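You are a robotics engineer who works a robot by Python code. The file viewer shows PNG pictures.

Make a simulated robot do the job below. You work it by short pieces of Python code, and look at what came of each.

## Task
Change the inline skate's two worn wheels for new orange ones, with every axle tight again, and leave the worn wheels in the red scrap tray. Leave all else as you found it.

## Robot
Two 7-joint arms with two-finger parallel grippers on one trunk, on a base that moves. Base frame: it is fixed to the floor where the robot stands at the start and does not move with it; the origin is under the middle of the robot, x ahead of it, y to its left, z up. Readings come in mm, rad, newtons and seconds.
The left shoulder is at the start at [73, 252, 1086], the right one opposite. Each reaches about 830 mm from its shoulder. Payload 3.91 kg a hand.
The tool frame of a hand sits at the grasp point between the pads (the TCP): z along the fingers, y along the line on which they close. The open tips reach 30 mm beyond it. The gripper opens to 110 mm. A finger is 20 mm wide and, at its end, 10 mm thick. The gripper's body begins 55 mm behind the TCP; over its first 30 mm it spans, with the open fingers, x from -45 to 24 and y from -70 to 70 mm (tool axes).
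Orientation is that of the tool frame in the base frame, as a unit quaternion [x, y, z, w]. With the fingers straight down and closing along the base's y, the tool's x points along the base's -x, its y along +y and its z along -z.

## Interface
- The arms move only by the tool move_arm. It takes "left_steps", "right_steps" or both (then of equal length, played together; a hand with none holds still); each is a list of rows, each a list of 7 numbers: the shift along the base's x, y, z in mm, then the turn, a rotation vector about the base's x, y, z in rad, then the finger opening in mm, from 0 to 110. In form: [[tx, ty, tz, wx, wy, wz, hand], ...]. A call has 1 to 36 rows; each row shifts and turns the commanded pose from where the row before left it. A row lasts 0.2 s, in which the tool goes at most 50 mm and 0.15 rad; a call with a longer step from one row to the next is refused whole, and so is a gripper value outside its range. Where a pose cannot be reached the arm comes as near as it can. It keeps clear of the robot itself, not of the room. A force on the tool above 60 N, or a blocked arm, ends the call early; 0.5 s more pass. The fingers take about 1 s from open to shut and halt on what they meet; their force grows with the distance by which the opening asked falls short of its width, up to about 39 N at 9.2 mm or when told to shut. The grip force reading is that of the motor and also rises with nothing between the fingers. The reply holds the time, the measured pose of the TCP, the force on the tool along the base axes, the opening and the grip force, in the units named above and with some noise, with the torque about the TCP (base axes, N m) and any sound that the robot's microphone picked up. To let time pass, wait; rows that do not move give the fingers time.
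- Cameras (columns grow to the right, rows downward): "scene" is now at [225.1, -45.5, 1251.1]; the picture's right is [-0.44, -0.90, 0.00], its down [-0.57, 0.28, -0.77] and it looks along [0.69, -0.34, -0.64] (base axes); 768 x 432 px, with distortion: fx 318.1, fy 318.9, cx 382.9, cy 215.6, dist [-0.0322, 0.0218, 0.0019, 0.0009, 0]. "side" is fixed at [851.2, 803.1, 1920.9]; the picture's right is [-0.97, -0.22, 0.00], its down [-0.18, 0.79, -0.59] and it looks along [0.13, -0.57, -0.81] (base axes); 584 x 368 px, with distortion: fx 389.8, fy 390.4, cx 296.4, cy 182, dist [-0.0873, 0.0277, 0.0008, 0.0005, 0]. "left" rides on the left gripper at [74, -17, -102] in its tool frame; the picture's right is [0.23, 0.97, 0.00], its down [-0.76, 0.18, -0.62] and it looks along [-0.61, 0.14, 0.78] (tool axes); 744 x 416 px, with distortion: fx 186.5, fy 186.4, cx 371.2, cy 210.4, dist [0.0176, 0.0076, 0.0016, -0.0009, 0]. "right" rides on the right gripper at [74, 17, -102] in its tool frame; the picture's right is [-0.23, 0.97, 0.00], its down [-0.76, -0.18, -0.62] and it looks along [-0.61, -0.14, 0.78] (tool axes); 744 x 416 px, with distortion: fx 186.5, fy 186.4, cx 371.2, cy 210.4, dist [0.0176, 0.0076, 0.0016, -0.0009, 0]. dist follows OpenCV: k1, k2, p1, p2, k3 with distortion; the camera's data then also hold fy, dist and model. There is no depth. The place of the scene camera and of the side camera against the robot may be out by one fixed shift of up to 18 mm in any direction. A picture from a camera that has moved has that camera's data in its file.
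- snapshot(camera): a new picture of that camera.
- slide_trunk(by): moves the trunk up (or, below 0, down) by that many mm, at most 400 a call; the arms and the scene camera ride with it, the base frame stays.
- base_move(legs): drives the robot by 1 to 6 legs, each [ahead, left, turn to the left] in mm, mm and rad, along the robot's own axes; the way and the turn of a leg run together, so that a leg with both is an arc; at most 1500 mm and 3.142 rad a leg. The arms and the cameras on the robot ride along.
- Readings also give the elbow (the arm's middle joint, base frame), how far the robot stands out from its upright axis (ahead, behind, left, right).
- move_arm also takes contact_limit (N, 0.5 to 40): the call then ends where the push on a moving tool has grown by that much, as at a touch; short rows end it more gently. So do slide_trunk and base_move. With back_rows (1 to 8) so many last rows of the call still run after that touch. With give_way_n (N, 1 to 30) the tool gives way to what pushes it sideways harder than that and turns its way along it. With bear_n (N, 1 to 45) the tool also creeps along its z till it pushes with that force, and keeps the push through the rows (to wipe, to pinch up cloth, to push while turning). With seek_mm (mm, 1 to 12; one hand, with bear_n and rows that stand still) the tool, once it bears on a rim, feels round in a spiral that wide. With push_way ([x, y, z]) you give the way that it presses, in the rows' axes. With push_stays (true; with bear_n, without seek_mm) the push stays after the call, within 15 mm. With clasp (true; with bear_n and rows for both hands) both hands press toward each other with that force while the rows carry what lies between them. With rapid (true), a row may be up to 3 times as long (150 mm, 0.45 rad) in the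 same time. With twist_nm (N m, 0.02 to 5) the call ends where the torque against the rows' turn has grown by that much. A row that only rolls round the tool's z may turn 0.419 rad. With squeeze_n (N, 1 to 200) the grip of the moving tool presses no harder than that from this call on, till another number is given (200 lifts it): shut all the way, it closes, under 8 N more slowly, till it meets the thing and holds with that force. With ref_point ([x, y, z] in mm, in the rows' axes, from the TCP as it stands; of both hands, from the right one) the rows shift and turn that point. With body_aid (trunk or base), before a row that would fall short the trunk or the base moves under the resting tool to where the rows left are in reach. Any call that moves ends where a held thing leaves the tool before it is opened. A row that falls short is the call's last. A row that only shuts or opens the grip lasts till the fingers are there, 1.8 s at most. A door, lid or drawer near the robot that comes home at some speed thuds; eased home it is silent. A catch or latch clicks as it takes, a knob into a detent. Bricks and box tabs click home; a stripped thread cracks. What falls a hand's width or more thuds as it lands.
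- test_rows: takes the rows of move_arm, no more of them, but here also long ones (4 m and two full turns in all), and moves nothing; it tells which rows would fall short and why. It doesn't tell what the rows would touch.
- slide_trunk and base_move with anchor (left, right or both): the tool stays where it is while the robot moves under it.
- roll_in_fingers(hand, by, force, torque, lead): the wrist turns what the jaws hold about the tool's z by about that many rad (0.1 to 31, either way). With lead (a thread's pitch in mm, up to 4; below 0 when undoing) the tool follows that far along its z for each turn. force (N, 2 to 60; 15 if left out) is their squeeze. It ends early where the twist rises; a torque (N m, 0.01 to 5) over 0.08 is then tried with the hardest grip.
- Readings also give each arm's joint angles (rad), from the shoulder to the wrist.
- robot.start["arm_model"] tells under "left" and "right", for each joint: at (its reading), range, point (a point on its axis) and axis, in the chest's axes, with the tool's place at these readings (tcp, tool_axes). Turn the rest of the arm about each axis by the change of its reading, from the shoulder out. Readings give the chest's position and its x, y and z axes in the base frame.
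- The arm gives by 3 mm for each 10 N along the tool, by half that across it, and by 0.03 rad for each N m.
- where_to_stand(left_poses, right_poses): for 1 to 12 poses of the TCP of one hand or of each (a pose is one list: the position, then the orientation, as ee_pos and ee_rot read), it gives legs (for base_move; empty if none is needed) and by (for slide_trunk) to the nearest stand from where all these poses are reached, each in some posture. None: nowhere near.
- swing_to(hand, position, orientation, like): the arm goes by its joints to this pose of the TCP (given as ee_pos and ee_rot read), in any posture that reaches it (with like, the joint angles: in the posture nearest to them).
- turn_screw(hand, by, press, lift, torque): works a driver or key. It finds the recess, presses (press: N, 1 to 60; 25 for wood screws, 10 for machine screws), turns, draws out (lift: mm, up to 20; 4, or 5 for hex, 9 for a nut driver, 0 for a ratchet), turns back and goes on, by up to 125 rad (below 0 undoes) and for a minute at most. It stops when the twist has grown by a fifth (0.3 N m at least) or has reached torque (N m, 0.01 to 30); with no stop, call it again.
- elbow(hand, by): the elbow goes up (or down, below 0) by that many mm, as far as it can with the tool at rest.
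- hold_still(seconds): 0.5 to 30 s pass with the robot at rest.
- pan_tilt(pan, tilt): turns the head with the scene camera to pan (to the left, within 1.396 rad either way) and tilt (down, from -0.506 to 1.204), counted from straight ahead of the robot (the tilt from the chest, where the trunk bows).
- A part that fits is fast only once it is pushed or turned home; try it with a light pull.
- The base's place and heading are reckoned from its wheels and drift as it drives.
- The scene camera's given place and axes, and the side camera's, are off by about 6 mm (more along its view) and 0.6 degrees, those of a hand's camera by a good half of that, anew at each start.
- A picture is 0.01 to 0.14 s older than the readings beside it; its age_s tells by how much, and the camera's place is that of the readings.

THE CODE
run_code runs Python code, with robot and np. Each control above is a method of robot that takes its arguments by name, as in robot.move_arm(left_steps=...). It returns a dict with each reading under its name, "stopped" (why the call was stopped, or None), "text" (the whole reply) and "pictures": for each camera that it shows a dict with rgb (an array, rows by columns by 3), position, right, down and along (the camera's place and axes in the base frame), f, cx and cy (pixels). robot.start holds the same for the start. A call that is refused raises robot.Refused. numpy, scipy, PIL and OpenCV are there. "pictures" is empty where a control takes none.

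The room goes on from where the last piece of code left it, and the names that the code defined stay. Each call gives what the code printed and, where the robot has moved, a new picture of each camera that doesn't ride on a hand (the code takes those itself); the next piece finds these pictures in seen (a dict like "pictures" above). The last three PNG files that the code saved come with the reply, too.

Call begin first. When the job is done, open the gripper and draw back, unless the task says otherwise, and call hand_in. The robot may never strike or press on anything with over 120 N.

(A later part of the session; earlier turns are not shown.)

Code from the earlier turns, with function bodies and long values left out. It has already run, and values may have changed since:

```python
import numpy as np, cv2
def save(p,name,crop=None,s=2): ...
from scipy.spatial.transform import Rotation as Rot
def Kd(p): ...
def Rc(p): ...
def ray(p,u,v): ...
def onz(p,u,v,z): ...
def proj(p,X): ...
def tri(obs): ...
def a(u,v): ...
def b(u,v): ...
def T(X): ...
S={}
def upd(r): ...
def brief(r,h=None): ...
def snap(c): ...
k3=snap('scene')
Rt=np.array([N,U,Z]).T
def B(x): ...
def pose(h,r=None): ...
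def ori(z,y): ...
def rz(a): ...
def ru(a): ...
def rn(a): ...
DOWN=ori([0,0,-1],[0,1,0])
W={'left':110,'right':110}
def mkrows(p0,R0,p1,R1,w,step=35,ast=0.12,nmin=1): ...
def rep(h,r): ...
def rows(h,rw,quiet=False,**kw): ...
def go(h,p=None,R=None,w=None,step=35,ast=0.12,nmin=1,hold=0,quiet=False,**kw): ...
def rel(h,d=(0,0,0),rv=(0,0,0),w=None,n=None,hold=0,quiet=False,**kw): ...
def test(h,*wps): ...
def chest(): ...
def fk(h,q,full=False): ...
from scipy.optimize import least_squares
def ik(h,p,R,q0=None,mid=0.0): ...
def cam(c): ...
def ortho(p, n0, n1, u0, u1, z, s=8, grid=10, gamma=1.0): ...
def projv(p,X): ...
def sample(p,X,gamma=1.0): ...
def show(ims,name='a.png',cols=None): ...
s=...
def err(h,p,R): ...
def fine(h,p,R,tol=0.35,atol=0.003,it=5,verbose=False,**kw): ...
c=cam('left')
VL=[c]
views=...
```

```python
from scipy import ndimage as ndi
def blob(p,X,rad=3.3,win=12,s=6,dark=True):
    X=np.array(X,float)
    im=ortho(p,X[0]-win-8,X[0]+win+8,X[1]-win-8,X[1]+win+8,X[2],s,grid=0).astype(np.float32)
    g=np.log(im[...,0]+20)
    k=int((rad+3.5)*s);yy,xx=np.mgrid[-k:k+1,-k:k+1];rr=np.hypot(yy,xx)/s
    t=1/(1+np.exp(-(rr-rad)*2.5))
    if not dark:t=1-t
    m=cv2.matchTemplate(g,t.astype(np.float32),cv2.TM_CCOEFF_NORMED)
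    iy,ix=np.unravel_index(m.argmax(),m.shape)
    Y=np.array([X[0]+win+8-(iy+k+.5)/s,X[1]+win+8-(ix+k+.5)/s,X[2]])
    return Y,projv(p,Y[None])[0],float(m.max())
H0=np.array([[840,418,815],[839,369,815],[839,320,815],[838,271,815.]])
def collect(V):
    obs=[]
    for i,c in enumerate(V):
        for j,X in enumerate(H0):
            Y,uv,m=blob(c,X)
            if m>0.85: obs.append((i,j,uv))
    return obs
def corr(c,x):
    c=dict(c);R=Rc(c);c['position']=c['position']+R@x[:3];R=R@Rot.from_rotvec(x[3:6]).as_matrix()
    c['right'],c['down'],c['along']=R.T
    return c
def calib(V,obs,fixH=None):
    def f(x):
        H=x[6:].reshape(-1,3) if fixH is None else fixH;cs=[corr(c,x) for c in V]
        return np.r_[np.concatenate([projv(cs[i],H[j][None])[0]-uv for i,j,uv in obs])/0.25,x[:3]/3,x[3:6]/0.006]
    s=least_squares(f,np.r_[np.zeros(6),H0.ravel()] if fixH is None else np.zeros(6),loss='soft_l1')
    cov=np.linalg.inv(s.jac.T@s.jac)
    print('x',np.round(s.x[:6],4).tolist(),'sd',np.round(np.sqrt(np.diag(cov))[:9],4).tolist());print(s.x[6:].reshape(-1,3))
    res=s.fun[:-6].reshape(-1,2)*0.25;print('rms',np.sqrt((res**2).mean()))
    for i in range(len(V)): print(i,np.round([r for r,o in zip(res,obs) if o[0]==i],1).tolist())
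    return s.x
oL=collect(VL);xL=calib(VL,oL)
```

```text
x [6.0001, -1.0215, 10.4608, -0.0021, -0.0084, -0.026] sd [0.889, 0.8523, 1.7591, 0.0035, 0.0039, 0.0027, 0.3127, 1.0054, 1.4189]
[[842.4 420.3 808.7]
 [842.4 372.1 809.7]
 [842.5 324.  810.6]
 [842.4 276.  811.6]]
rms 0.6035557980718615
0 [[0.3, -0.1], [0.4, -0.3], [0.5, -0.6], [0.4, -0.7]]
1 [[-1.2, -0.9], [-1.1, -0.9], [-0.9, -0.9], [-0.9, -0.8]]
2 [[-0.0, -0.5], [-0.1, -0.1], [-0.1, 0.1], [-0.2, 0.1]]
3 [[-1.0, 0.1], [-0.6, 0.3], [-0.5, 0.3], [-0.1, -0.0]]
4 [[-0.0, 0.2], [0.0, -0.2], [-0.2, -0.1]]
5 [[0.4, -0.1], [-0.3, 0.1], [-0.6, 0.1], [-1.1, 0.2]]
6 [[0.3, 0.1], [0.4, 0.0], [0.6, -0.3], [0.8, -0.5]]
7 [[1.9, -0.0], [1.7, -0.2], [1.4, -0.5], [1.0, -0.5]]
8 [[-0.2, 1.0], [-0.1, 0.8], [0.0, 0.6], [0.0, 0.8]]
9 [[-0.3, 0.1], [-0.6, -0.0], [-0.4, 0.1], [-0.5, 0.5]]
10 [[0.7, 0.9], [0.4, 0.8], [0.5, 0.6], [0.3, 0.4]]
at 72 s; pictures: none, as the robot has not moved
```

```python
print(T(S['chest position']),S['chest axes'],S['robot x, y, heading'],pose('right')[0],S['head pan, tilt'])
s1=cam('scene');print(s1['position'],np.round(s1['along'],4).tolist(),T(k3['position']),np.round(T(k3['along']),4).tolist())
def shift(a,b,box):
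    x0,y0,x1,y1=box
    A=cv2.cvtColor(a['rgb'],cv2.COLOR_RGB2GRAY).astype(np.float32)[y0:y1,x0:x1];Bb=cv2.cvtColor(b['rgb'],cv2.COLOR_RGB2GRAY).astype(np.float32)[y0:y1,x0:x1]
    w=np.eye(2,3,dtype=np.float32)
    cc,w=cv2.findTransformECC(A,Bb,w,cv2.MOTION_TRANSLATION,(3,100,1e-6),None,3)
    return np.round(w[:,2],2).tolist(),round(cc,3)
for box in[(430,150,660,315),(110,262,280,350),(300,285,420,360),(600,0,768,60),(620,340,768,432),(150,380,400,432)]: print(box,shift(k3,s1,box))
for c in VL:
    p,R=c['tcp'];print(np.round(R.T@(c['position']-p),2).tolist(),np.round(R.T@c['along'],4).tolist(),np.round(R.T@c['right'],4).tolist(),c['age_s'])
```

```text
[ 305.2  283.4 1098. ] [[0.7297, -0.4553, -0.5101], [0.5293, 0.8484, 0.0], [0.4328, -0.27, 0.8601]] [362.0, 107.9, -0.554] [ 680.6 -102.6 1089.5] [-0.002, 0.749]
[ 482.4  283.1 1246.1] [0.7329, -0.0006, -0.6804] [ 481.6  283.1 1248.8] [0.7329, -0.0006, -0.6804]
(430, 150, 660, 315) ([0.7200000286102295, -0.8100000023841858], 0.996)
(110, 262, 280, 350) ([-1.149999976158142, -0.6399999856948853], 0.885)
(300, 285, 420, 360) ([0.05000000074505806, -0.7699999809265137], 0.949)
(600, 0, 768, 60) ([1.2999999523162842, -1.9700000286102295], 0.996)
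(620, 340, 768, 432) ([0.8999999761581421, -0.03999999910593033], 0.993)
(150, 380, 400, 432) ([-0.44999998807907104, 0.07999999821186066], 0.976)
[72.66, -16.14, -103.45] [-0.6073, 0.1388, 0.7822] [0.2262, 0.9741, 0.0026] 0.038
[71.87, -15.98, -103.02] [-0.6065, 0.1433, 0.782] [0.2286, 0.9735, -0.001] 0.036
[72.57, -15.75, -102.4] [-0.6065, 0.1394, 0.7827] [0.2247, 0.9744, 0.0004] 0.035
[72.83, -14.98, -103.37] [-0.6083, 0.1401, 0.7812] [0.2267, 0.9739, 0.0019] 0.033
[74.16, -15.63, -103.14] [-0.6082, 0.1403, 0.7813] [0.2254, 0.9742, 0.0004] 0.031
[73.5, -15.98, -103.09] [-0.6078, 0.1391, 0.7818] [0.2264, 0.9741, 0.0027] 0.03
[74.99, -16.47, -102.03] [-0.6068, 0.1404, 0.7823] [0.2281, 0.9737, 0.0023] 0.028
[72.74, -16.7, -103.44] [-0.6083, 0.1431, 0.7807] [0.2276, 0.9737, -0.0012] 0.027
[74.18, -16.01, -102.44] [-0.6056, 0.1412, 0.783] [0.2281, 0.9737, 0.0008] 0.025
[75.61, -17.16, -102.49] [-0.609, 0.1391, 0.7809] [0.2251, 0.9744, 0.002] 0.057
[74.47, -15.72, -101.92] [-0.6051, 0.1407, 0.7837] [0.2286, 0.9736, 0.0017] 0.054
at 72 s; pictures: none, as the robot has not moved
```

```python
for tgt in ([835,345,910],[835,380,900]):
    go('left',tgt,DOWN,hold=1)
    for i in range(5):
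        c=cam('left');p,R=c['tcp'];print(S['t'],p,np.round(R.T@(c['position']-p),2).tolist(),np.round(c['position'],2).tolist(),blob(c,H0[1])[0],blob(c,H0[2])[0],T(S['chest position']))
        upd(robot.hold_still(seconds=0.5))
```

```text
t73 l p[836.  346.6 907.8] z[-0.004 -0.001 -1.   ] y[ 0.001  1.    -0.001] F[-0.1  0.2  0.2] M[0.03 0.02 0.  ] w109.6 ff0.0 q[ 2.1   0.27 -1.53  1.29  1.56 -1.61  1.02]  
72.7 [836.  346.6 907.8] [73.31, -15.56, -103.3] [763.05, 331.18, 1011.4] [838.9 368.8 815. ] [838.4 319.6 815. ] [ 305.5  283.2 1097.9]
73.2 [835.8 346.6 908. ] [73.26, -15.64, -103.2] [762.96, 331.13, 1011.5] [838.9 368.8 815. ] [838.4 319.6 815. ] [ 305.3  283.4 1097.9]
73.7 [835.8 346.5 907.9] [73.18, -15.59, -103.3] [762.96, 331.13, 1011.5] [838.9 368.8 815. ] [838.4 319.6 815. ] [ 305.3  283.3 1098. ]
74.2 [835.8 346.5 907.9] [73.26, -15.64, -103.3] [762.88, 331.07, 1011.5] [838.9 368.8 815. ] [838.2 319.6 815. ] [ 305.3  283.3 1098. ]
74.7 [835.8 346.5 907.9] [73.23, -15.51, -103.3] [762.91, 331.21, 1011.5] [838.9 368.8 815. ] [838.2 319.8 815. ] [ 305.3  283.3 1098. ]
t76 l p[835.  378.6 901.2] z[ 0.004 -0.001 -1.   ] y[ 0.003  1.    -0.001] F[ 1.2 -0.6 -0.2] M[0.01 0.01 0.02] w109.6 ff0.1 q[ 2.1   0.36 -1.55  1.37  1.55 -1.59  1.01]  
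76.0 [835.  378.6 901.2] [73.97, -16.99, -102.61] [760.57, 361.94, 1003.5] [838.6 369.1 815. ] [837.9 320.2 815. ] [ 307.1  282.8 1097.9]
76.5 [834.6 379.2 900.9] [73.62, -14.72, -101.76] [760.73, 364.52, 1002.5] [838.4 370.8 815. ] [837.9 322.1 815. ] [ 307.1  283.4 1097.9]
77.0 [834.6 379.4 900.8] [73.56, -14.81, -101.76] [760.76, 364.66, 1002.4] [838.4 370.8 815. ] [837.9 322.1 815. ] [ 307.2  283.4 1097.9]
77.5 [834.5 379.5 900.8] [73.56, -14.81, -101.76] [760.71, 364.74, 1002.4] [838.4 370.8 815. ] [837.8 322.2 815. ] [ 307.2  283.4 1097.9]
78.0 [834.5 379.5 900.8] [73.56, -14.81, -101.76] [760.71, 364.74, 1002.4] [838.4 370.8 815. ] [837.8 322.2 815. ] [ 307.2  283.4 1097.9]
at 79 s; pictures: scene, side
```

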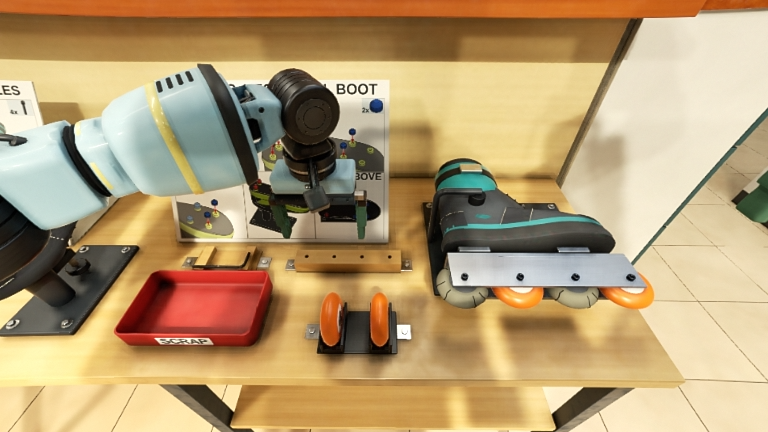

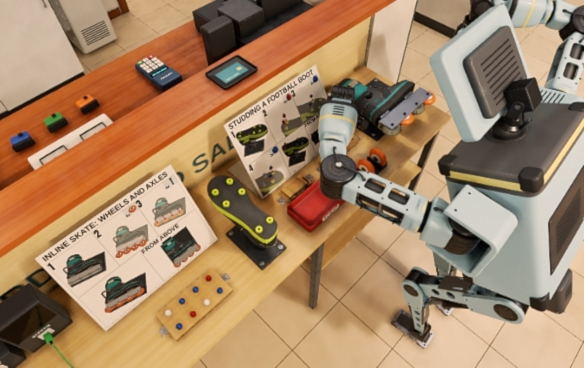

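```python
def oshift(cref,c,box,z,s=3):
    cc=dict(cref);cc['rgb']=c['rgb']
    A=cv2.cvtColor(ortho(cref,*box,z,s,0),cv2.COLOR_RGB2GRAY).astype(np.float32);Bb=cv2.cvtColor(ortho(cc,*box,z,s,0),cv2.COLOR_RGB2GRAY).astype(np.float32)
    w=np.eye(2,3,dtype=np.float32)
    q,w=cv2.findTransformECC(A,Bb,w,cv2.MOTION_TRANSLATION,(3,100,1e-6),None,3)
    return np.array([w[1,2],w[0,2]])/s
cref=cam('left');p00=pose('left')[0];f0=fk('left',S['left_joint angles'])[0];acc=np.zeros(3)
for d in([0.5,0,0],[0.5,0,0],[1,0,0],[-1,0,0],[-1,0,0],[0,0.5,0],[0,0.5,0],[0,-1,0],[0,-1,0],[0,-10,0],[0,11,0],[-10,0,0],[10,0,0]):
    rel('left',d,hold=3,quiet=True);acc+=d;c=cam('left')
    print('cmd',acc[:2],'img',np.round(oshift(cref,c,(826,852,330,405),815),2).tolist(),'read',pose('left')[0]-p00,'fk',fk('left',S['left_joint angles'])[0]-f0,'cam',c['position']-cref['position'],T(S['chest position']))
```

```text
cmd [0.5 0. ] img [-0.009999999776482582, -0.019999999552965164] read [0. 0. 0.] fk [0. 0. 0.] cam [0. 0. 0.] [ 307.2  283.4 1097.9]
cmd [1. 0.] img [0.0, -0.009999999776482582] read [0. 0. 0.] fk [0. 0. 0.] cam [0. 0. 0.] [ 307.2  283.4 1097.9]
cmd [2. 0.] img [0.949999988079071, 0.03999999910593033] read [ 2.3  0.1 -0.4] fk [ 1.1  0.1 -0. ] cam [ 1.4 -1.6  1.1] [ 307.2  283.4 1097.9]
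cmd [1. 0.] img [-0.029999999329447746, -0.03999999910593033] read [ 1.1 -0.1  0.6] fk [-0.5  0.2 -1. ] cam [ 0.9 -0.1  0.3] [ 307.2  283.4 1097.9]
cmd [0. 0.] img [-1.090000033378601, 0.03999999910593033] read [-1.8  0.6 -1.7] fk [-1.2 -0.1 -0.4] cam [-1.8 -2.1  1.9] [ 307.2  283.4 1097.9]
cmd [0.  0.5] img [-1.0299999713897705, 1.0199999809265137] read [-0.5  0.5  0. ] fk [-1.2  1.1 -0.3] cam [-1.   0.2  1.3] [ 307.2  283.4 1097.9]
cmd [0. 1.] img [-0.9700000286102295, 2.009999990463257] read [-1.1  0.8 -0.2] fk [-1.2  1.9 -0.3] cam [-1.4 -0.2  0.5] [ 307.2  283.4 1097.9]
cmd [0. 0.] img [-1.0, 1.0299999713897705] read [-0.3  0.9  0.7] fk [-1.2  1.1 -0.3] cam [-0.6  0.1  0.4] [ 307.2  283.4 1097.9]
cmd [ 0. -1.] img [-1.0800000429153442, -0.03999999910593033] read [ 1.2  0.4 -0.5] fk [-0.9  0.1 -0.4] cam [-1.4 -2.1  1.2] [ 307.2  283.4 1097.9]
cmd [  0. -11.] img [17.43000030517578, 5.929999828338623] read [-0.2 -9.1 -0.2] fk [-0.2 -9.4  0. ] cam [ -1.1 -10.8   1.2] [ 307.1  283.4 1097.9]
cmd [0. 0.] img [-1.4800000190734863, 0.23999999463558197] read [-1.9  0.4 -1.5] fk [-1.6  0.8 -1.3] cam [-1.9 -1.2  0.6] [ 307.2  283.4 1097.9]
Traceback (most recent call last):
  File "code15", line 11, in <module>
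    print('cmd',acc[:2],'img',np.round(oshift(cref,c,(826,852,330,405),815),2).tolist(),'read',pose('left')[0]-p00,'fk',fk('left',S['left_joint angles'])[0]-f0,'cam',c['position']-cref['position'],T(S['chest position']))
                                       ~~~~~~^^^^^^^^^^^^^^^^^^^^^^^^^^^^^^
  File "code15", line 6, in oshift
    q,w=cv2.findTransformECC(A,Bb,w,cv2.MOTION_TRANSLATION,(3,100,1e-6),None,3)
        ~~~~~~~~~~~~~~~~~~~~^^^^^^^^^^^^^^^^^^^^^^^^^^^^^^^^^^^^^^^^^^^^^^^^^^^
cv2.error: OpenCV(4.12.0) /io/opencv/modules/video/src/ecc.cpp:589: error: (-7:Iterations do not converge) The algorithm stopped before its convergence. The correlation is going to be minimized. Images may be uncorrelated or non-overlapped in function 'findTransformECC'
at 90 s; pictures: scene, side
```

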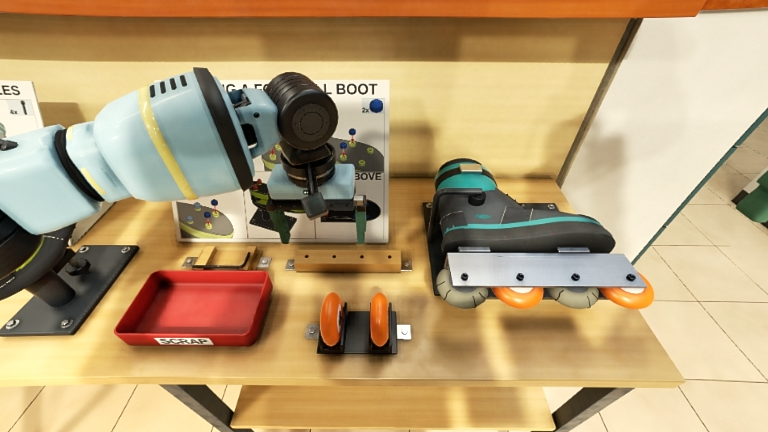

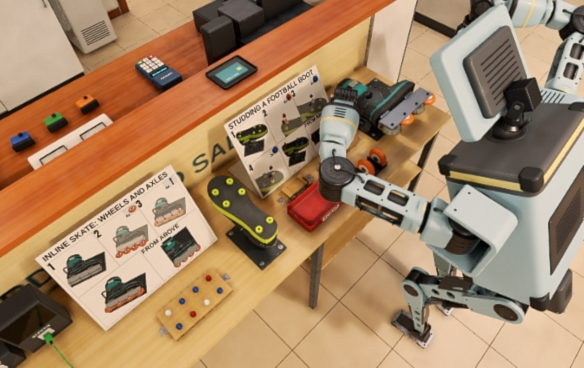

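```python
LOG=[]
def upd(r):
    for k,v in r.items():
        if k not in('pictures','text','stopped'): S[k]=v
    LOG.append(dict(S))
    return r
def fkS(h,s=None,full=False):
    global S
    old=S
    if s is not None: S=s
    try: return fk(h,S[h+'_joint angles'],full)
    finally: S=old
def cam(c):
    r=robot.snapshot(camera=c);p=dict(r['pictures'][c]);p['S']=dict(S);p['name']=c
    if c in W: p['tcp']=pose(c)
    for k in('position','right','down','along'): p[k]=Rt.T@np.array(p[k],float)
    return p
rel('left',[10,0,0],hold=3,quiet=True)
cref=cam('left');p00=pose('left')[0];f0,R0=fkS('left');acc=np.zeros(3)
for d,n in(([0.7,0,0],1),([-1.4,0,0],1),([1.2,0,0],4),([-1.2,0,0],2),([0,0.3,0],1),([0,1.6,0],4),([0,-2.4,0],2),([0,-0.45,0],1)):
    rel('left',d,n=n,hold=3,quiet=True);acc+=d;c=cam('left')
    print('cmd',d,n,acc[:2],'img',np.round(oshift(cref,c,(826,852,330,405),815).astype(float),2).tolist(),'fk',fkS('left')[0]-f0)
for a_,n in((0.004,1),(0.004,1),(0.016,4),(-0.012,1),(-0.006,1),(-0.0024,1)):
    rel('left',rv=[0,0,a_],n=n,hold=3,quiet=True);print(a_,n,np.round(Rot.from_matrix(fkS('left')[1]@R0.T).as_rotvec(),4).tolist())
```

```text
cmd [0.7, 0, 0] 1 [0.7 0. ] img [0.94, 0.27] fk [ 0.8  0.6 -0. ]
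cmd [-1.4, 0, 0] 1 [-0.7  0. ] img [-0.15, 0.3] fk [-0.4 -0.   0.7]
cmd [1.2, 0, 0] 4 [0.5 0. ] img [0.88, 0.3] fk [0.7 0.6 0.6]
cmd [-1.2, 0, 0] 2 [-0.7  0. ] img [0.33, 0.31] fk [-0.3  1.   0.7]
cmd [0, 0.3, 0] 1 [-0.7  0.3] img [-0.11, 0.32] fk [-0.2  0.9 -0.4]
cmd [0, 1.6, 0] 4 [-0.7  1.9] img [-0.17, 2.26] fk [-0.1  2.9 -0.4]
cmd [0, -2.4, 0] 2 [-0.7 -0.5] img [-0.14, 0.21] fk [-0.1  0.5  0.3]
cmd [0, -0.45, 0] 1 [-0.7 -0.9] img [0.06, -0.07] fk [-2.1 -0.6  1. ]
0.004 1 [0.0006, 0.001, 0.0082]
0.004 1 [0.0006, 0.001, 0.0082]
0.016 4 [0.0003, -0.0006, 0.0262]
-0.012 1 [0.0003, 0.0016, 0.0152]
-0.006 1 [0.001, 0.0018, 0.0078]
-0.0024 1 [0.0009, -0.0002, 0.0078]
at 105 s; pictures: scene, side
```

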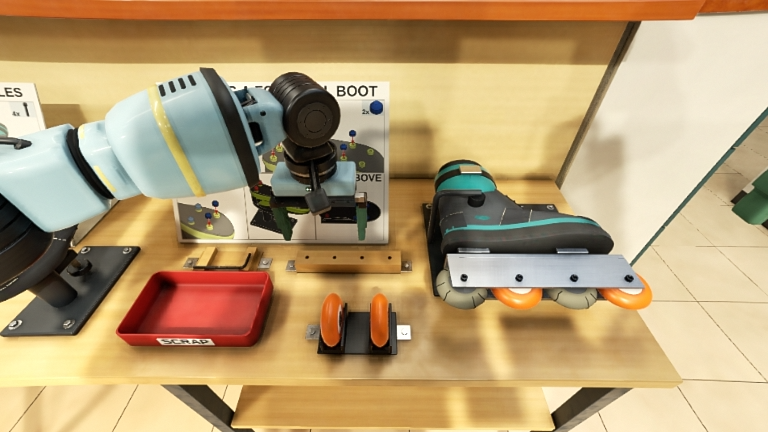

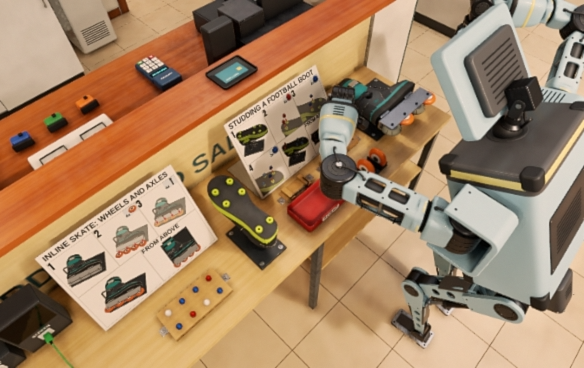

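```python
def est(h,s=None):
    s=s or S
    p1,R1=fkS(h,s);p2,R2=pose(h,s)
    return 0.7*p1+0.3*p2, Rot.from_rotvec(0.4*Rot.from_matrix(R2@R1.T).as_rotvec()).as_matrix()@Rot.from_matrix(R1).as_matrix()
VL=[]
views=[([835,345,920],DOWN),([835,345,920],rz(0.7)@DOWN),([835,345,920],rz(1.4)@DOWN),([835,345,990],rz(0.5)@ru(0.3)@DOWN),([835,345,890],ru(0.25)@DOWN),
([835,345,890],ru(-0.45)@DOWN),([835,360,900],rn(0.35)@DOWN),([835,330,915],rn(-0.35)@DOWN),([835,345,920],rz(-0.7)@DOWN),([835,345,920],rz(-1.4)@DOWN),([850,345,880],DOWN),([790,420,950],DOWN),([790,270,990],DOWN)]
for p,R in views:
    r=go('left',p,R,hold=5,quiet=True)
    if r['stopped']: break
    VL.append(cam('left'));p1,R1=fkS('left');p2,R2=pose('left');print(p1-p2,np.round(Rot.from_matrix(R1@R2.T).as_rotvec(),4).tolist())
go('left',[700,560,1020],DOWN)
test('right',([760,100,1060],DOWN),([835,345,990],DOWN),([835,345,920],DOWN))
```

```text
[-1.4  0.3 -0.5] [0.0, -0.0001, -0.0007]
[-0.7  1.   0.3] [0.0002, -0.0006, 0.0003]
[ 0.8  0.5 -1.2] [0.0004, 0.0009, -0.0041]
[0.9 1.1 0.9] [-0.0007, 0.0011, -0.0023]
[ 0.7 -0.9  0.6] [0.0005, -0.0017, 0.0005]
[-1.1  0.9  0.8] [-0.0005, -0.0025, -0.0013]
[-0.1  0.5  2.1] [0.0033, -0.0001, 0.0006]
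[-0.8  0.5  0.7] [0.0021, 0.0022, -0.0016]
[-1.7 -0.1  0.4] [-0.0033, -0.0014, 0.001]
[-2.1 -0.4  1. ] [0.0001, -0.0005, 0.0004]
[-1.2 -0.1  0.6] [0.0003, 0.0012, -0.0034]
[-0.  -0.8 -0. ] [0.0007, 0.0017, -0.0013]
[ 0.3 -1.3  0.7] [-0.0013, -0.0014, -0.0007]
t137 l p[ 700.6  561.4 1021.4] z[ 0.005 -0.003 -1.   ] y[-0.001  1.    -0.003] F[-0.6  0.3 -0.7] M[-0.04  0.01  0.  ] w109.6 ff0.1 q[ 2.25  1.   -1.36  2.    1.79 -1.83  1.04]  
7 right hand would fall short: row 4, 5, 6, 7 (row 4: joint 2 at its end (1 is at the shoulder); short by 57.0 mm and 0.0 rad; another posture of the arm reaches the last pose; with body_aid the robot looks for a place from which the rows are in reach)
at 137 s; pictures: scene, side
```

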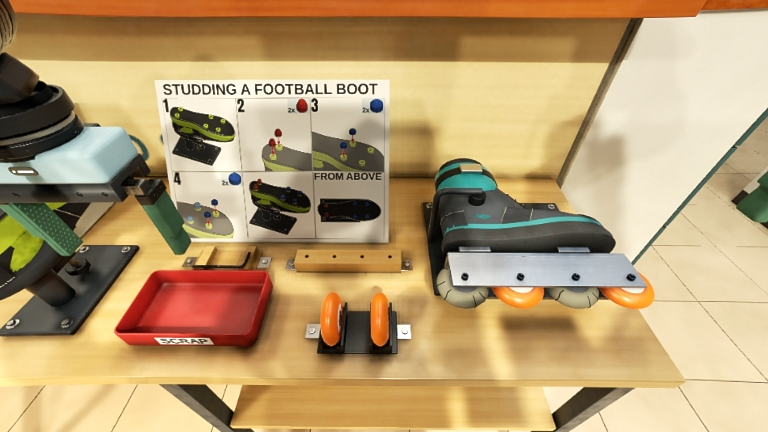

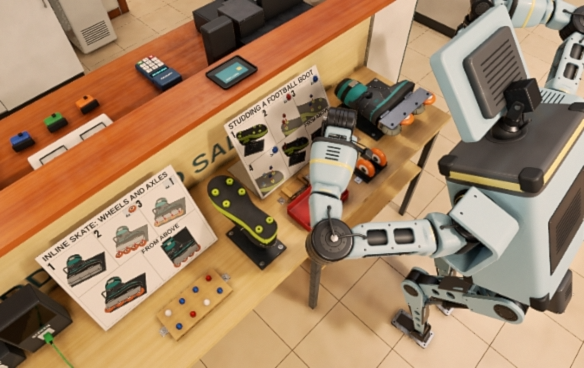

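```python
HE={}
pc=np.mean([est('left',c['S'])[1].T@(c['position']-est('left',c['S'])[0]) for c in VL],0)
Rn_=Rot.from_matrix([est('left',c['S'])[1].T@Rc(c) for c in VL]).mean().as_matrix()
print(pc,np.round(Rn_,4).tolist())
HE0={'left':(pc,Rn_)}
M_=np.diag([1,-1,1.]);HE0['right']=(M_@pc,M_@Rn_@np.diag([-1,1,1.]))
def place(c,he,dp=np.zeros(6)):
    c=dict(c);p,R=c['est'];p=p+dp[:3];R=Rot.from_rotvec(dp[3:]).as_matrix()@R
    c['position']=p+R@he[0];c['right'],c['down'],c['along']=(R@he[1]).T
    return c
def calib(h,V,obs,fixH=None):
    nV=len(V)
    for c in V: c['est']=est(h,c['S'])
    def mk(x): return (HE0[h][0]+x[:3],HE0[h][1]@Rot.from_rotvec(x[3:6]).as_matrix())
    def f(x):
        H=x[6:18].reshape(-1,3);D=x[18:].reshape(nV,6);he=mk(x);cs=[place(c,he,D[i]) for i,c in enumerate(V)]
        return np.r_[np.concatenate([projv(cs[i],H[j][None])[0]-uv for i,j,uv in obs])/0.2,x[:3]/3,x[3:6]/0.006,(D/[.5,.5,.5,.0012,.0012,.0012]).ravel(),(H[:,2]-H[:,2].mean())/0.2,((H-fixH).ravel()/1.0 if fixH is not None else [])]
    s=least_squares(f,np.r_[np.zeros(6),H0.ravel(),np.zeros(6*nV)],x_scale=np.r_[1,1,1,.003,.003,.003,np.ones(12),np.tile([1,1,1,.003,.003,.003],nV)])
    cov=np.linalg.inv(s.jac.T@s.jac)
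    print('x',np.round(s.x[:6],4).tolist(),'sd',np.round(np.sqrt(np.diag(cov))[:9],4).tolist());print(s.x[6:18].reshape(-1,3))
    res=s.fun[:2*len(obs)].reshape(-1,2)*0.2;print('rms',np.sqrt((res**2).mean()),len(obs))
    print(np.round(s.x[18:].reshape(nV,6)*[1,1,1,1000,1000,1000],1))
    HE[h]=mk(s.x);return s.x[6:18].reshape(-1,3)
oL=collect(VL);HOLES=calib('left',VL,oL)
q=np.array(S['left_joint angles']);print(q,S['right_joint angles'])
for q0 in ([2.1,0.3,1.55,1.3,-1.6,-1.6,-1.0],[2.1,0.3,-1.55,1.3,1.6,-1.6,1.0],[2.1,0.3,1.55,1.3,1.6,1.6,1.0]):
    qq,e=ik('right',[760,100,1040],DOWN,q0);print(np.round(qq,2).tolist(),e,fk('right',qq,True)[2][3])
```

```text
[  74.3  -15.8 -102.8] [[0.2268, -0.7618, -0.6068], [0.9739, 0.1772, 0.1415], [-0.0003, -0.6231, 0.7822]]
x [-1.3207, 1.6877, 4.4154, -0.0062, 0.0024, -0.0064] sd [0.652, 0.5704, 0.8244, 0.0023, 0.0023, 0.0029, 0.361, 0.4181, 0.9]
[[842.6 422.  807. ]
 [842.3 372.  806.9]
 [842.  322.  807. ]
 [841.6 272.1 807. ]]
rms 0.06839409614969778 49
[[ 0.1 -0.4  0.2 -0.4 -0.1  0.2]
 [ 0.2 -0.5  0.  -0.2 -0.1 -0.3]
 [ 0.2  0.6  0.7  0.5 -0.2  0.7]
 [-0.3  0.5  0.1  0.5  0.3 -0.1]
 [-0.5 -0.5 -0.3 -0.3  0.3  0.1]
 [ 0.2  0.1 -0.2 -0.2 -0.1  0.1]
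 [-0.2 -0.1 -0.3  0.1  0.1 -0.5]
 [-0.  -0.  -0.3 -0.   0.  -0.1]
 [ 0.5 -0.3  0.3 -0.2 -0.4  0.1]
 [ 0.3  0.  -0.   0.  -0.2  0.2]
 [ 0.1  0.7 -0.3  0.5 -0.1 -0.1]
 [-0.1 -0.1  0.4 -0.4 -0.1 -0.3]
 [-0.5  0.3 -0.4  0.1  0.6  0.1]]
[ 2.3  1.  -1.4  2.   1.8 -1.8  1. ] [0.244, 2.154, 0.518, 1.876, 2.15, -1.552, 0.538]
[2.96, -0.4, 2.57, 1.46, -2.35, -1.48, -0.52] 73.6086281538641 [ 547.4  145.6 1306.6]
[2.31, 0.66, -1.42, 1.71, 1.78, -1.82, 1.09] 0.0008482534731487724 [ 597.6 -149.9 1149.5]
[2.96, -0.4, 2.57, 1.46, 0.79, 1.48, 2.63] 73.49454494590873 [ 547.4  145.6 1306.6]
at 137 s; pictures: none, as the robot has not moved
```

```python
def swing(h,p,R,like=None):
    kw={} if like is None else {'like':[float(x) for x in like]}
    r=upd(robot.swing_to(hand=h,position=[float(x) for x in B(p)],orientation=[float(x) for x in Rot.from_matrix(Rt@R).as_quat()],**kw));rep(h,r);return r
qq,e=ik('right',[670,-60,1070],DOWN,[2.3,1.0,-1.4,2.0,1.8,-1.8,1.0]);print(qq,e)
swing('right',[670,-60,1070],DOWN,qq)
test('right',([760,100,1040],DOWN),([820,320,990],DOWN),([835,330,920],DOWN))
```

```text
[ 2.4  1.2 -1.3  2.   1.9 -2.   0.9] 0.00027069464936844913
t143 r p[ 671.7  -59.7 1070.3] z[ 0.  0. -1.] y[-0.004  1.     0.   ] F[0.7 1.  0.3] M[-0.01 -0.01 -0.01] w109.6 ff0.1 q[ 2.21  1.17 -1.23  2.02  1.83 -1.96  0.9 ]  
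6 every row is in reach
at 143 s; pictures: scene, side
```

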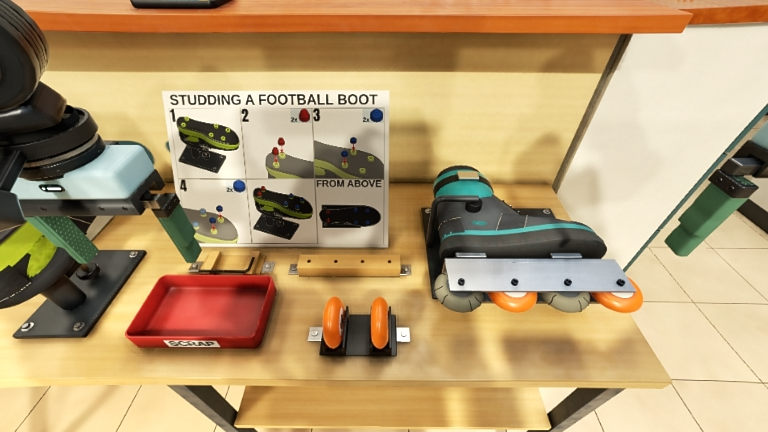

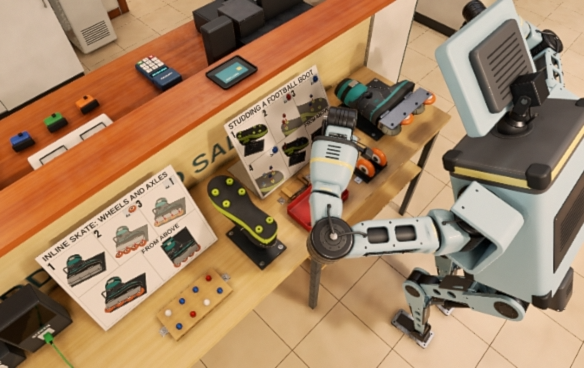

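```python
CMD={}
def reset(h):
    p,R=est(h);CMD[h]=[p,R,1.0]
def rows(h,rw,quiet=False,free=True,**kw):
    for i in range(0,len(rw),36):
        ch=rw[i:i+36]
        r=upd(robot.move_arm(**{h+'_steps':ch},**kw))
        p,R,v=CMD[h]
        for x in ch:
            if 'ref_point' in kw: v=None
            p=p+T(x[:3]);R=Rot.from_rotvec(T(x[3:6])).as_matrix()@R
        pe,Re=est(h)
        if r['stopped'] or v is None or any(k in kw for k in('bear_n','give_way_n','seek_mm')) or 'short' in r['text']: reset(h)
        else:
            if free and np.linalg.norm(r[h+'_force'])<2.5:
                if np.linalg.norm(pe-p)>4: v=100
                if any(abs(y)>0.9 for x in ch for y in x[:3]) or v>50:
                    v+=0.02+np.linalg.norm(p-CMD[h][0])/1000;k=v/(v+1);v*=1-k
                    p=p+k*(pe-p);R=Rot.from_rotvec(0.5*k*Rot.from_matrix(Re@R.T).as_rotvec()).as_matrix()@R
            CMD[h]=[p,R,v]
        if r['stopped']: break
    if not quiet or r['stopped']: rep(h,r)
    return r
def go(h,p=None,R=None,w=None,step=35,ast=0.12,nmin=1,hold=2,quiet=False,**kw):
    p0,R0,_=CMD[h]
    if w is not None: W[h]=w
    rw=mkrows(p0,R0,p0 if p is None else p,R0 if R is None else R,W[h],step,ast,nmin)+[[0,0,0,0,0,0,float(W[h])]]*hold
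    return rows(h,rw,quiet,**kw)
def rep(h,r):
    p,R=est(h,r)
    known=('t:','left_','right_','trunk travel','robot x','stands out','chest ','head pan','left joints allow','right joints allow')
    ex=[l for l in r['text'].split('\n') if not l.startswith(known)]
    print('t%.0f %s p%s z%s y%s F%s M%s w%.1f ff%.1f q%s %s %s'%(r['t'],h[0],np.round(p,1),np.array2string(R[:,2],precision=3),np.array2string(R[:,1],precision=3),np.round(T(r[h+'_force']),1),np.array2string(T(r[h+'_moment']),precision=2),r[h+'_width'],r[h+'_finger_force'],np.array2string(np.array(r[h+'_joint angles']),precision=2),r['stopped'] or '',' / '.join(ex)))
def cam(c):
    r=robot.snapshot(camera=c);p=dict(r['pictures'][c]);p['S']=dict(S);p['name']=c
    for k in('position','right','down','along'): p[k]=Rt.T@np.array(p[k],float)
    if c in W:
        p['est']=est(c)
        if c in HE: p=place(p,HE[c])
    return p
reset('left');reset('right')
go('left',[690,600,1030],DOWN,quiet=True)
go('right',[760,100,1040],DOWN,quiet=True);go('right',[820,320,1000],DOWN,quiet=True)
VR=[]
views=[([835,335,920],DOWN),([835,335,920],rz(0.7)@DOWN),([835,335,920],rz(1.4)@DOWN),([815,335,990],rz(0.5)@ru(0.2)@DOWN),([835,335,890],ru(0.2)@DOWN),
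([835,345,890],ru(-0.45)@DOWN),([835,360,915],rn(0.3)@DOWN),([835,320,900],rn(-0.3)@DOWN),([835,335,920],rz(-0.7)@DOWN),([835,335,920],rz(-1.4)@DOWN),([850,335,880],DOWN),([790,380,950],DOWN),([790,270,990],DOWN)]
for p,R in views:
    r=go('right',p,R,hold=5,quiet=True)
    if r['stopped']: break
    VR.append(cam('right'));print(est('right')[0]-p,S['right_joint angles'])
H0=HOLES.copy()
show([ortho(c,810,870,250,440,807,3,grid=20) for c in VR],cols=3)
oR=collect(VR);calib('right',VR,oR,HOLES)
```

```text
[ 1.8 -0.1 -1.2] [2.147, -0.077, -1.58, 0.949, 1.614, -1.588, 1.033]
[-0.   0.5 -0.3] [2.157, -0.073, -1.576, 0.963, 1.618, -1.59, 0.339]
[-0.7 -0.2 -0. ] [2.145, -0.072, -1.562, 0.967, 1.599, -1.597, -0.36]
[-0.6  0.3  1. ] [2.278, -0.211, -1.567, 0.693, 1.784, -1.861, 0.433]
[ 0.5 -0.4  0.7] [2.094, -0.211, -1.581, 0.611, 1.712, -1.691, 0.831]
[ 0.6 -0.1  0.8] [2.211, 0.016, -1.778, 1.381, 1.26, -1.306, 1.449]
[ 0.9 -0.8  0.9] [2.098, 0.037, -1.522, 1.094, 1.689, -1.342, 1.044]
[0.4 1.4 1.2] [2.166, -0.243, -1.735, 0.744, 1.576, -1.744, 0.967]
[0.3 1.5 0.1] [2.173, -0.08, -1.637, 0.953, 1.672, -1.553, 1.733]
[-0.9  1.2 -0.1] [2.201, -0.077, -1.679, 0.965, 1.716, -1.529, 2.438]
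[ 0.6 -1.8  0.5] [2.084, -0.122, -1.632, 0.829, 1.604, -1.52, 0.953]
[ 0.4  1.  -0.1] [2.19, -0.143, -1.548, 1.033, 1.646, -1.625, 1.182]
[ 0.5  1.8 -0.4] [2.248, 0.188, -1.503, 1.374, 1.695, -1.691, 1.201]
x [-0.2792, 0.5438, 2.4519, 0.0003, 0.0015, -0.0022] sd [0.6125, 0.5885, 0.7795, 0.0023, 0.0024, 0.003, 0.3576, 0.3848, 0.4674]
[[843.2 421.7 806.8]
 [842.9 371.7 806.9]
 [842.7 321.7 806.9]
 [842.2 271.7 807. ]]
rms 0.07224591729662372 50
[[-0.3 -0.3  0.4 -0.1  0.2 -0.3]
 [-0.1 -0.1  0.5 -0.   0.1  0.2]
 [ 0.3  0.2  0.2  0.3 -0.2  0.2]
 [ 0.4  0.4 -0.2  0.4 -0.4 -0.2]
 [ 0.8  0.2 -0.1  0.2 -0.4  0.1]
 [ 0.5 -0.2  0.4 -0.2 -0.2  0.2]
 [-1.1  0.  -0.3  0.   0.7 -0.1]
 [-0.4 -0.6 -0.5 -0.2  0.2 -0.7]
 [-0.5 -0.4 -0.3 -0.5  0.3  0.3]
 [ 0.3 -0.2 -0.  -0.  -0.2 -0.1]
 [-0.1  1.2 -0.1  0.6  0.1  0. ]
 [ 0.1  0.1  0.1 -0.1 -0.2  0.2]
 [-0.4  0.  -0.1  0.1  0.4  0.1]]
at 178 s; pictures: scene, side, a.png
```

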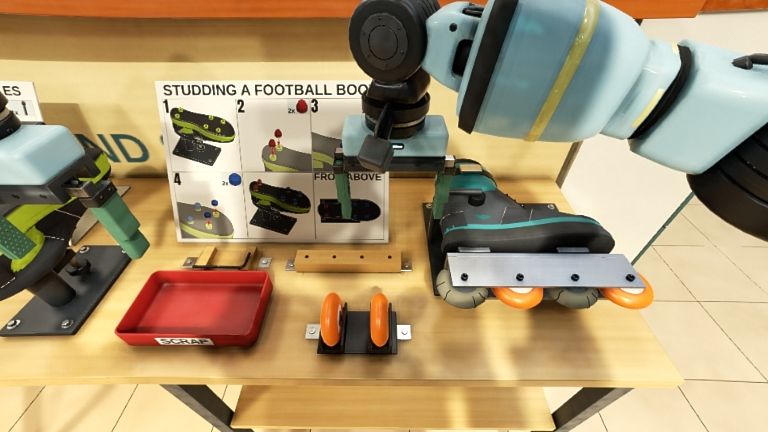

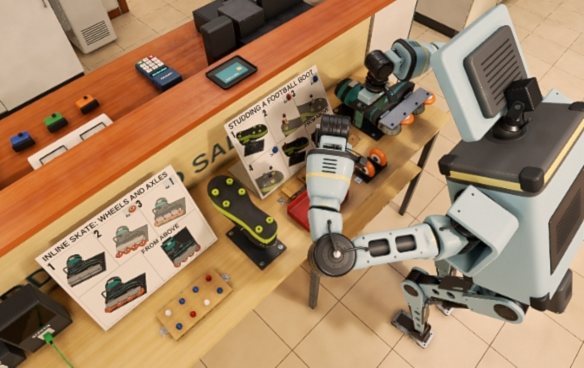

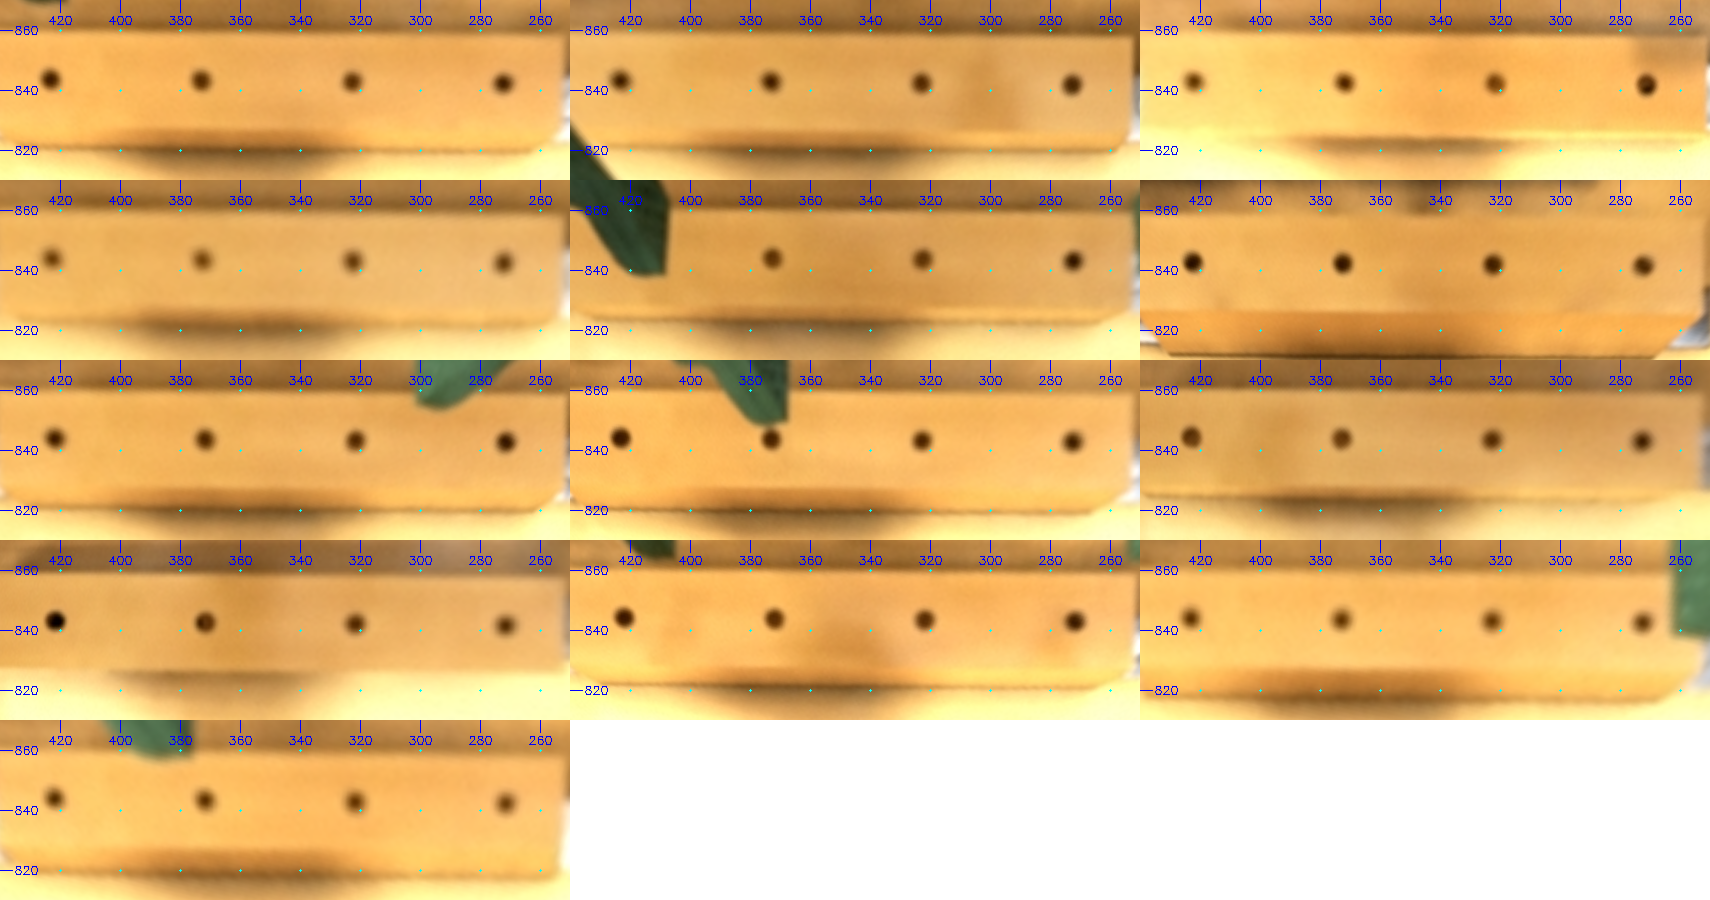

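```python
VS=[]
for p,R in [([770,170,985],DOWN),([755,168,935],DOWN),([755,90,935],DOWN),([755,11,935],DOWN),([755,-60,935],DOWN),([700,11,900],ru(-0.6)@DOWN),([700,168,900],ru(-0.6)@DOWN)]:
    r=go('right',p,R,hold=5,quiet=True)
    if r['stopped']: break
    VS.append(cam('right'))
show([ortho(c,705,815,-110,220,878,2.5,grid=20,gamma=1.5) for c in VS],cols=2)
save(VS[-1],'b.png',(172,0,572,260),4)
```

```text
at 190 s; pictures: scene, side, a.png, b.png
```

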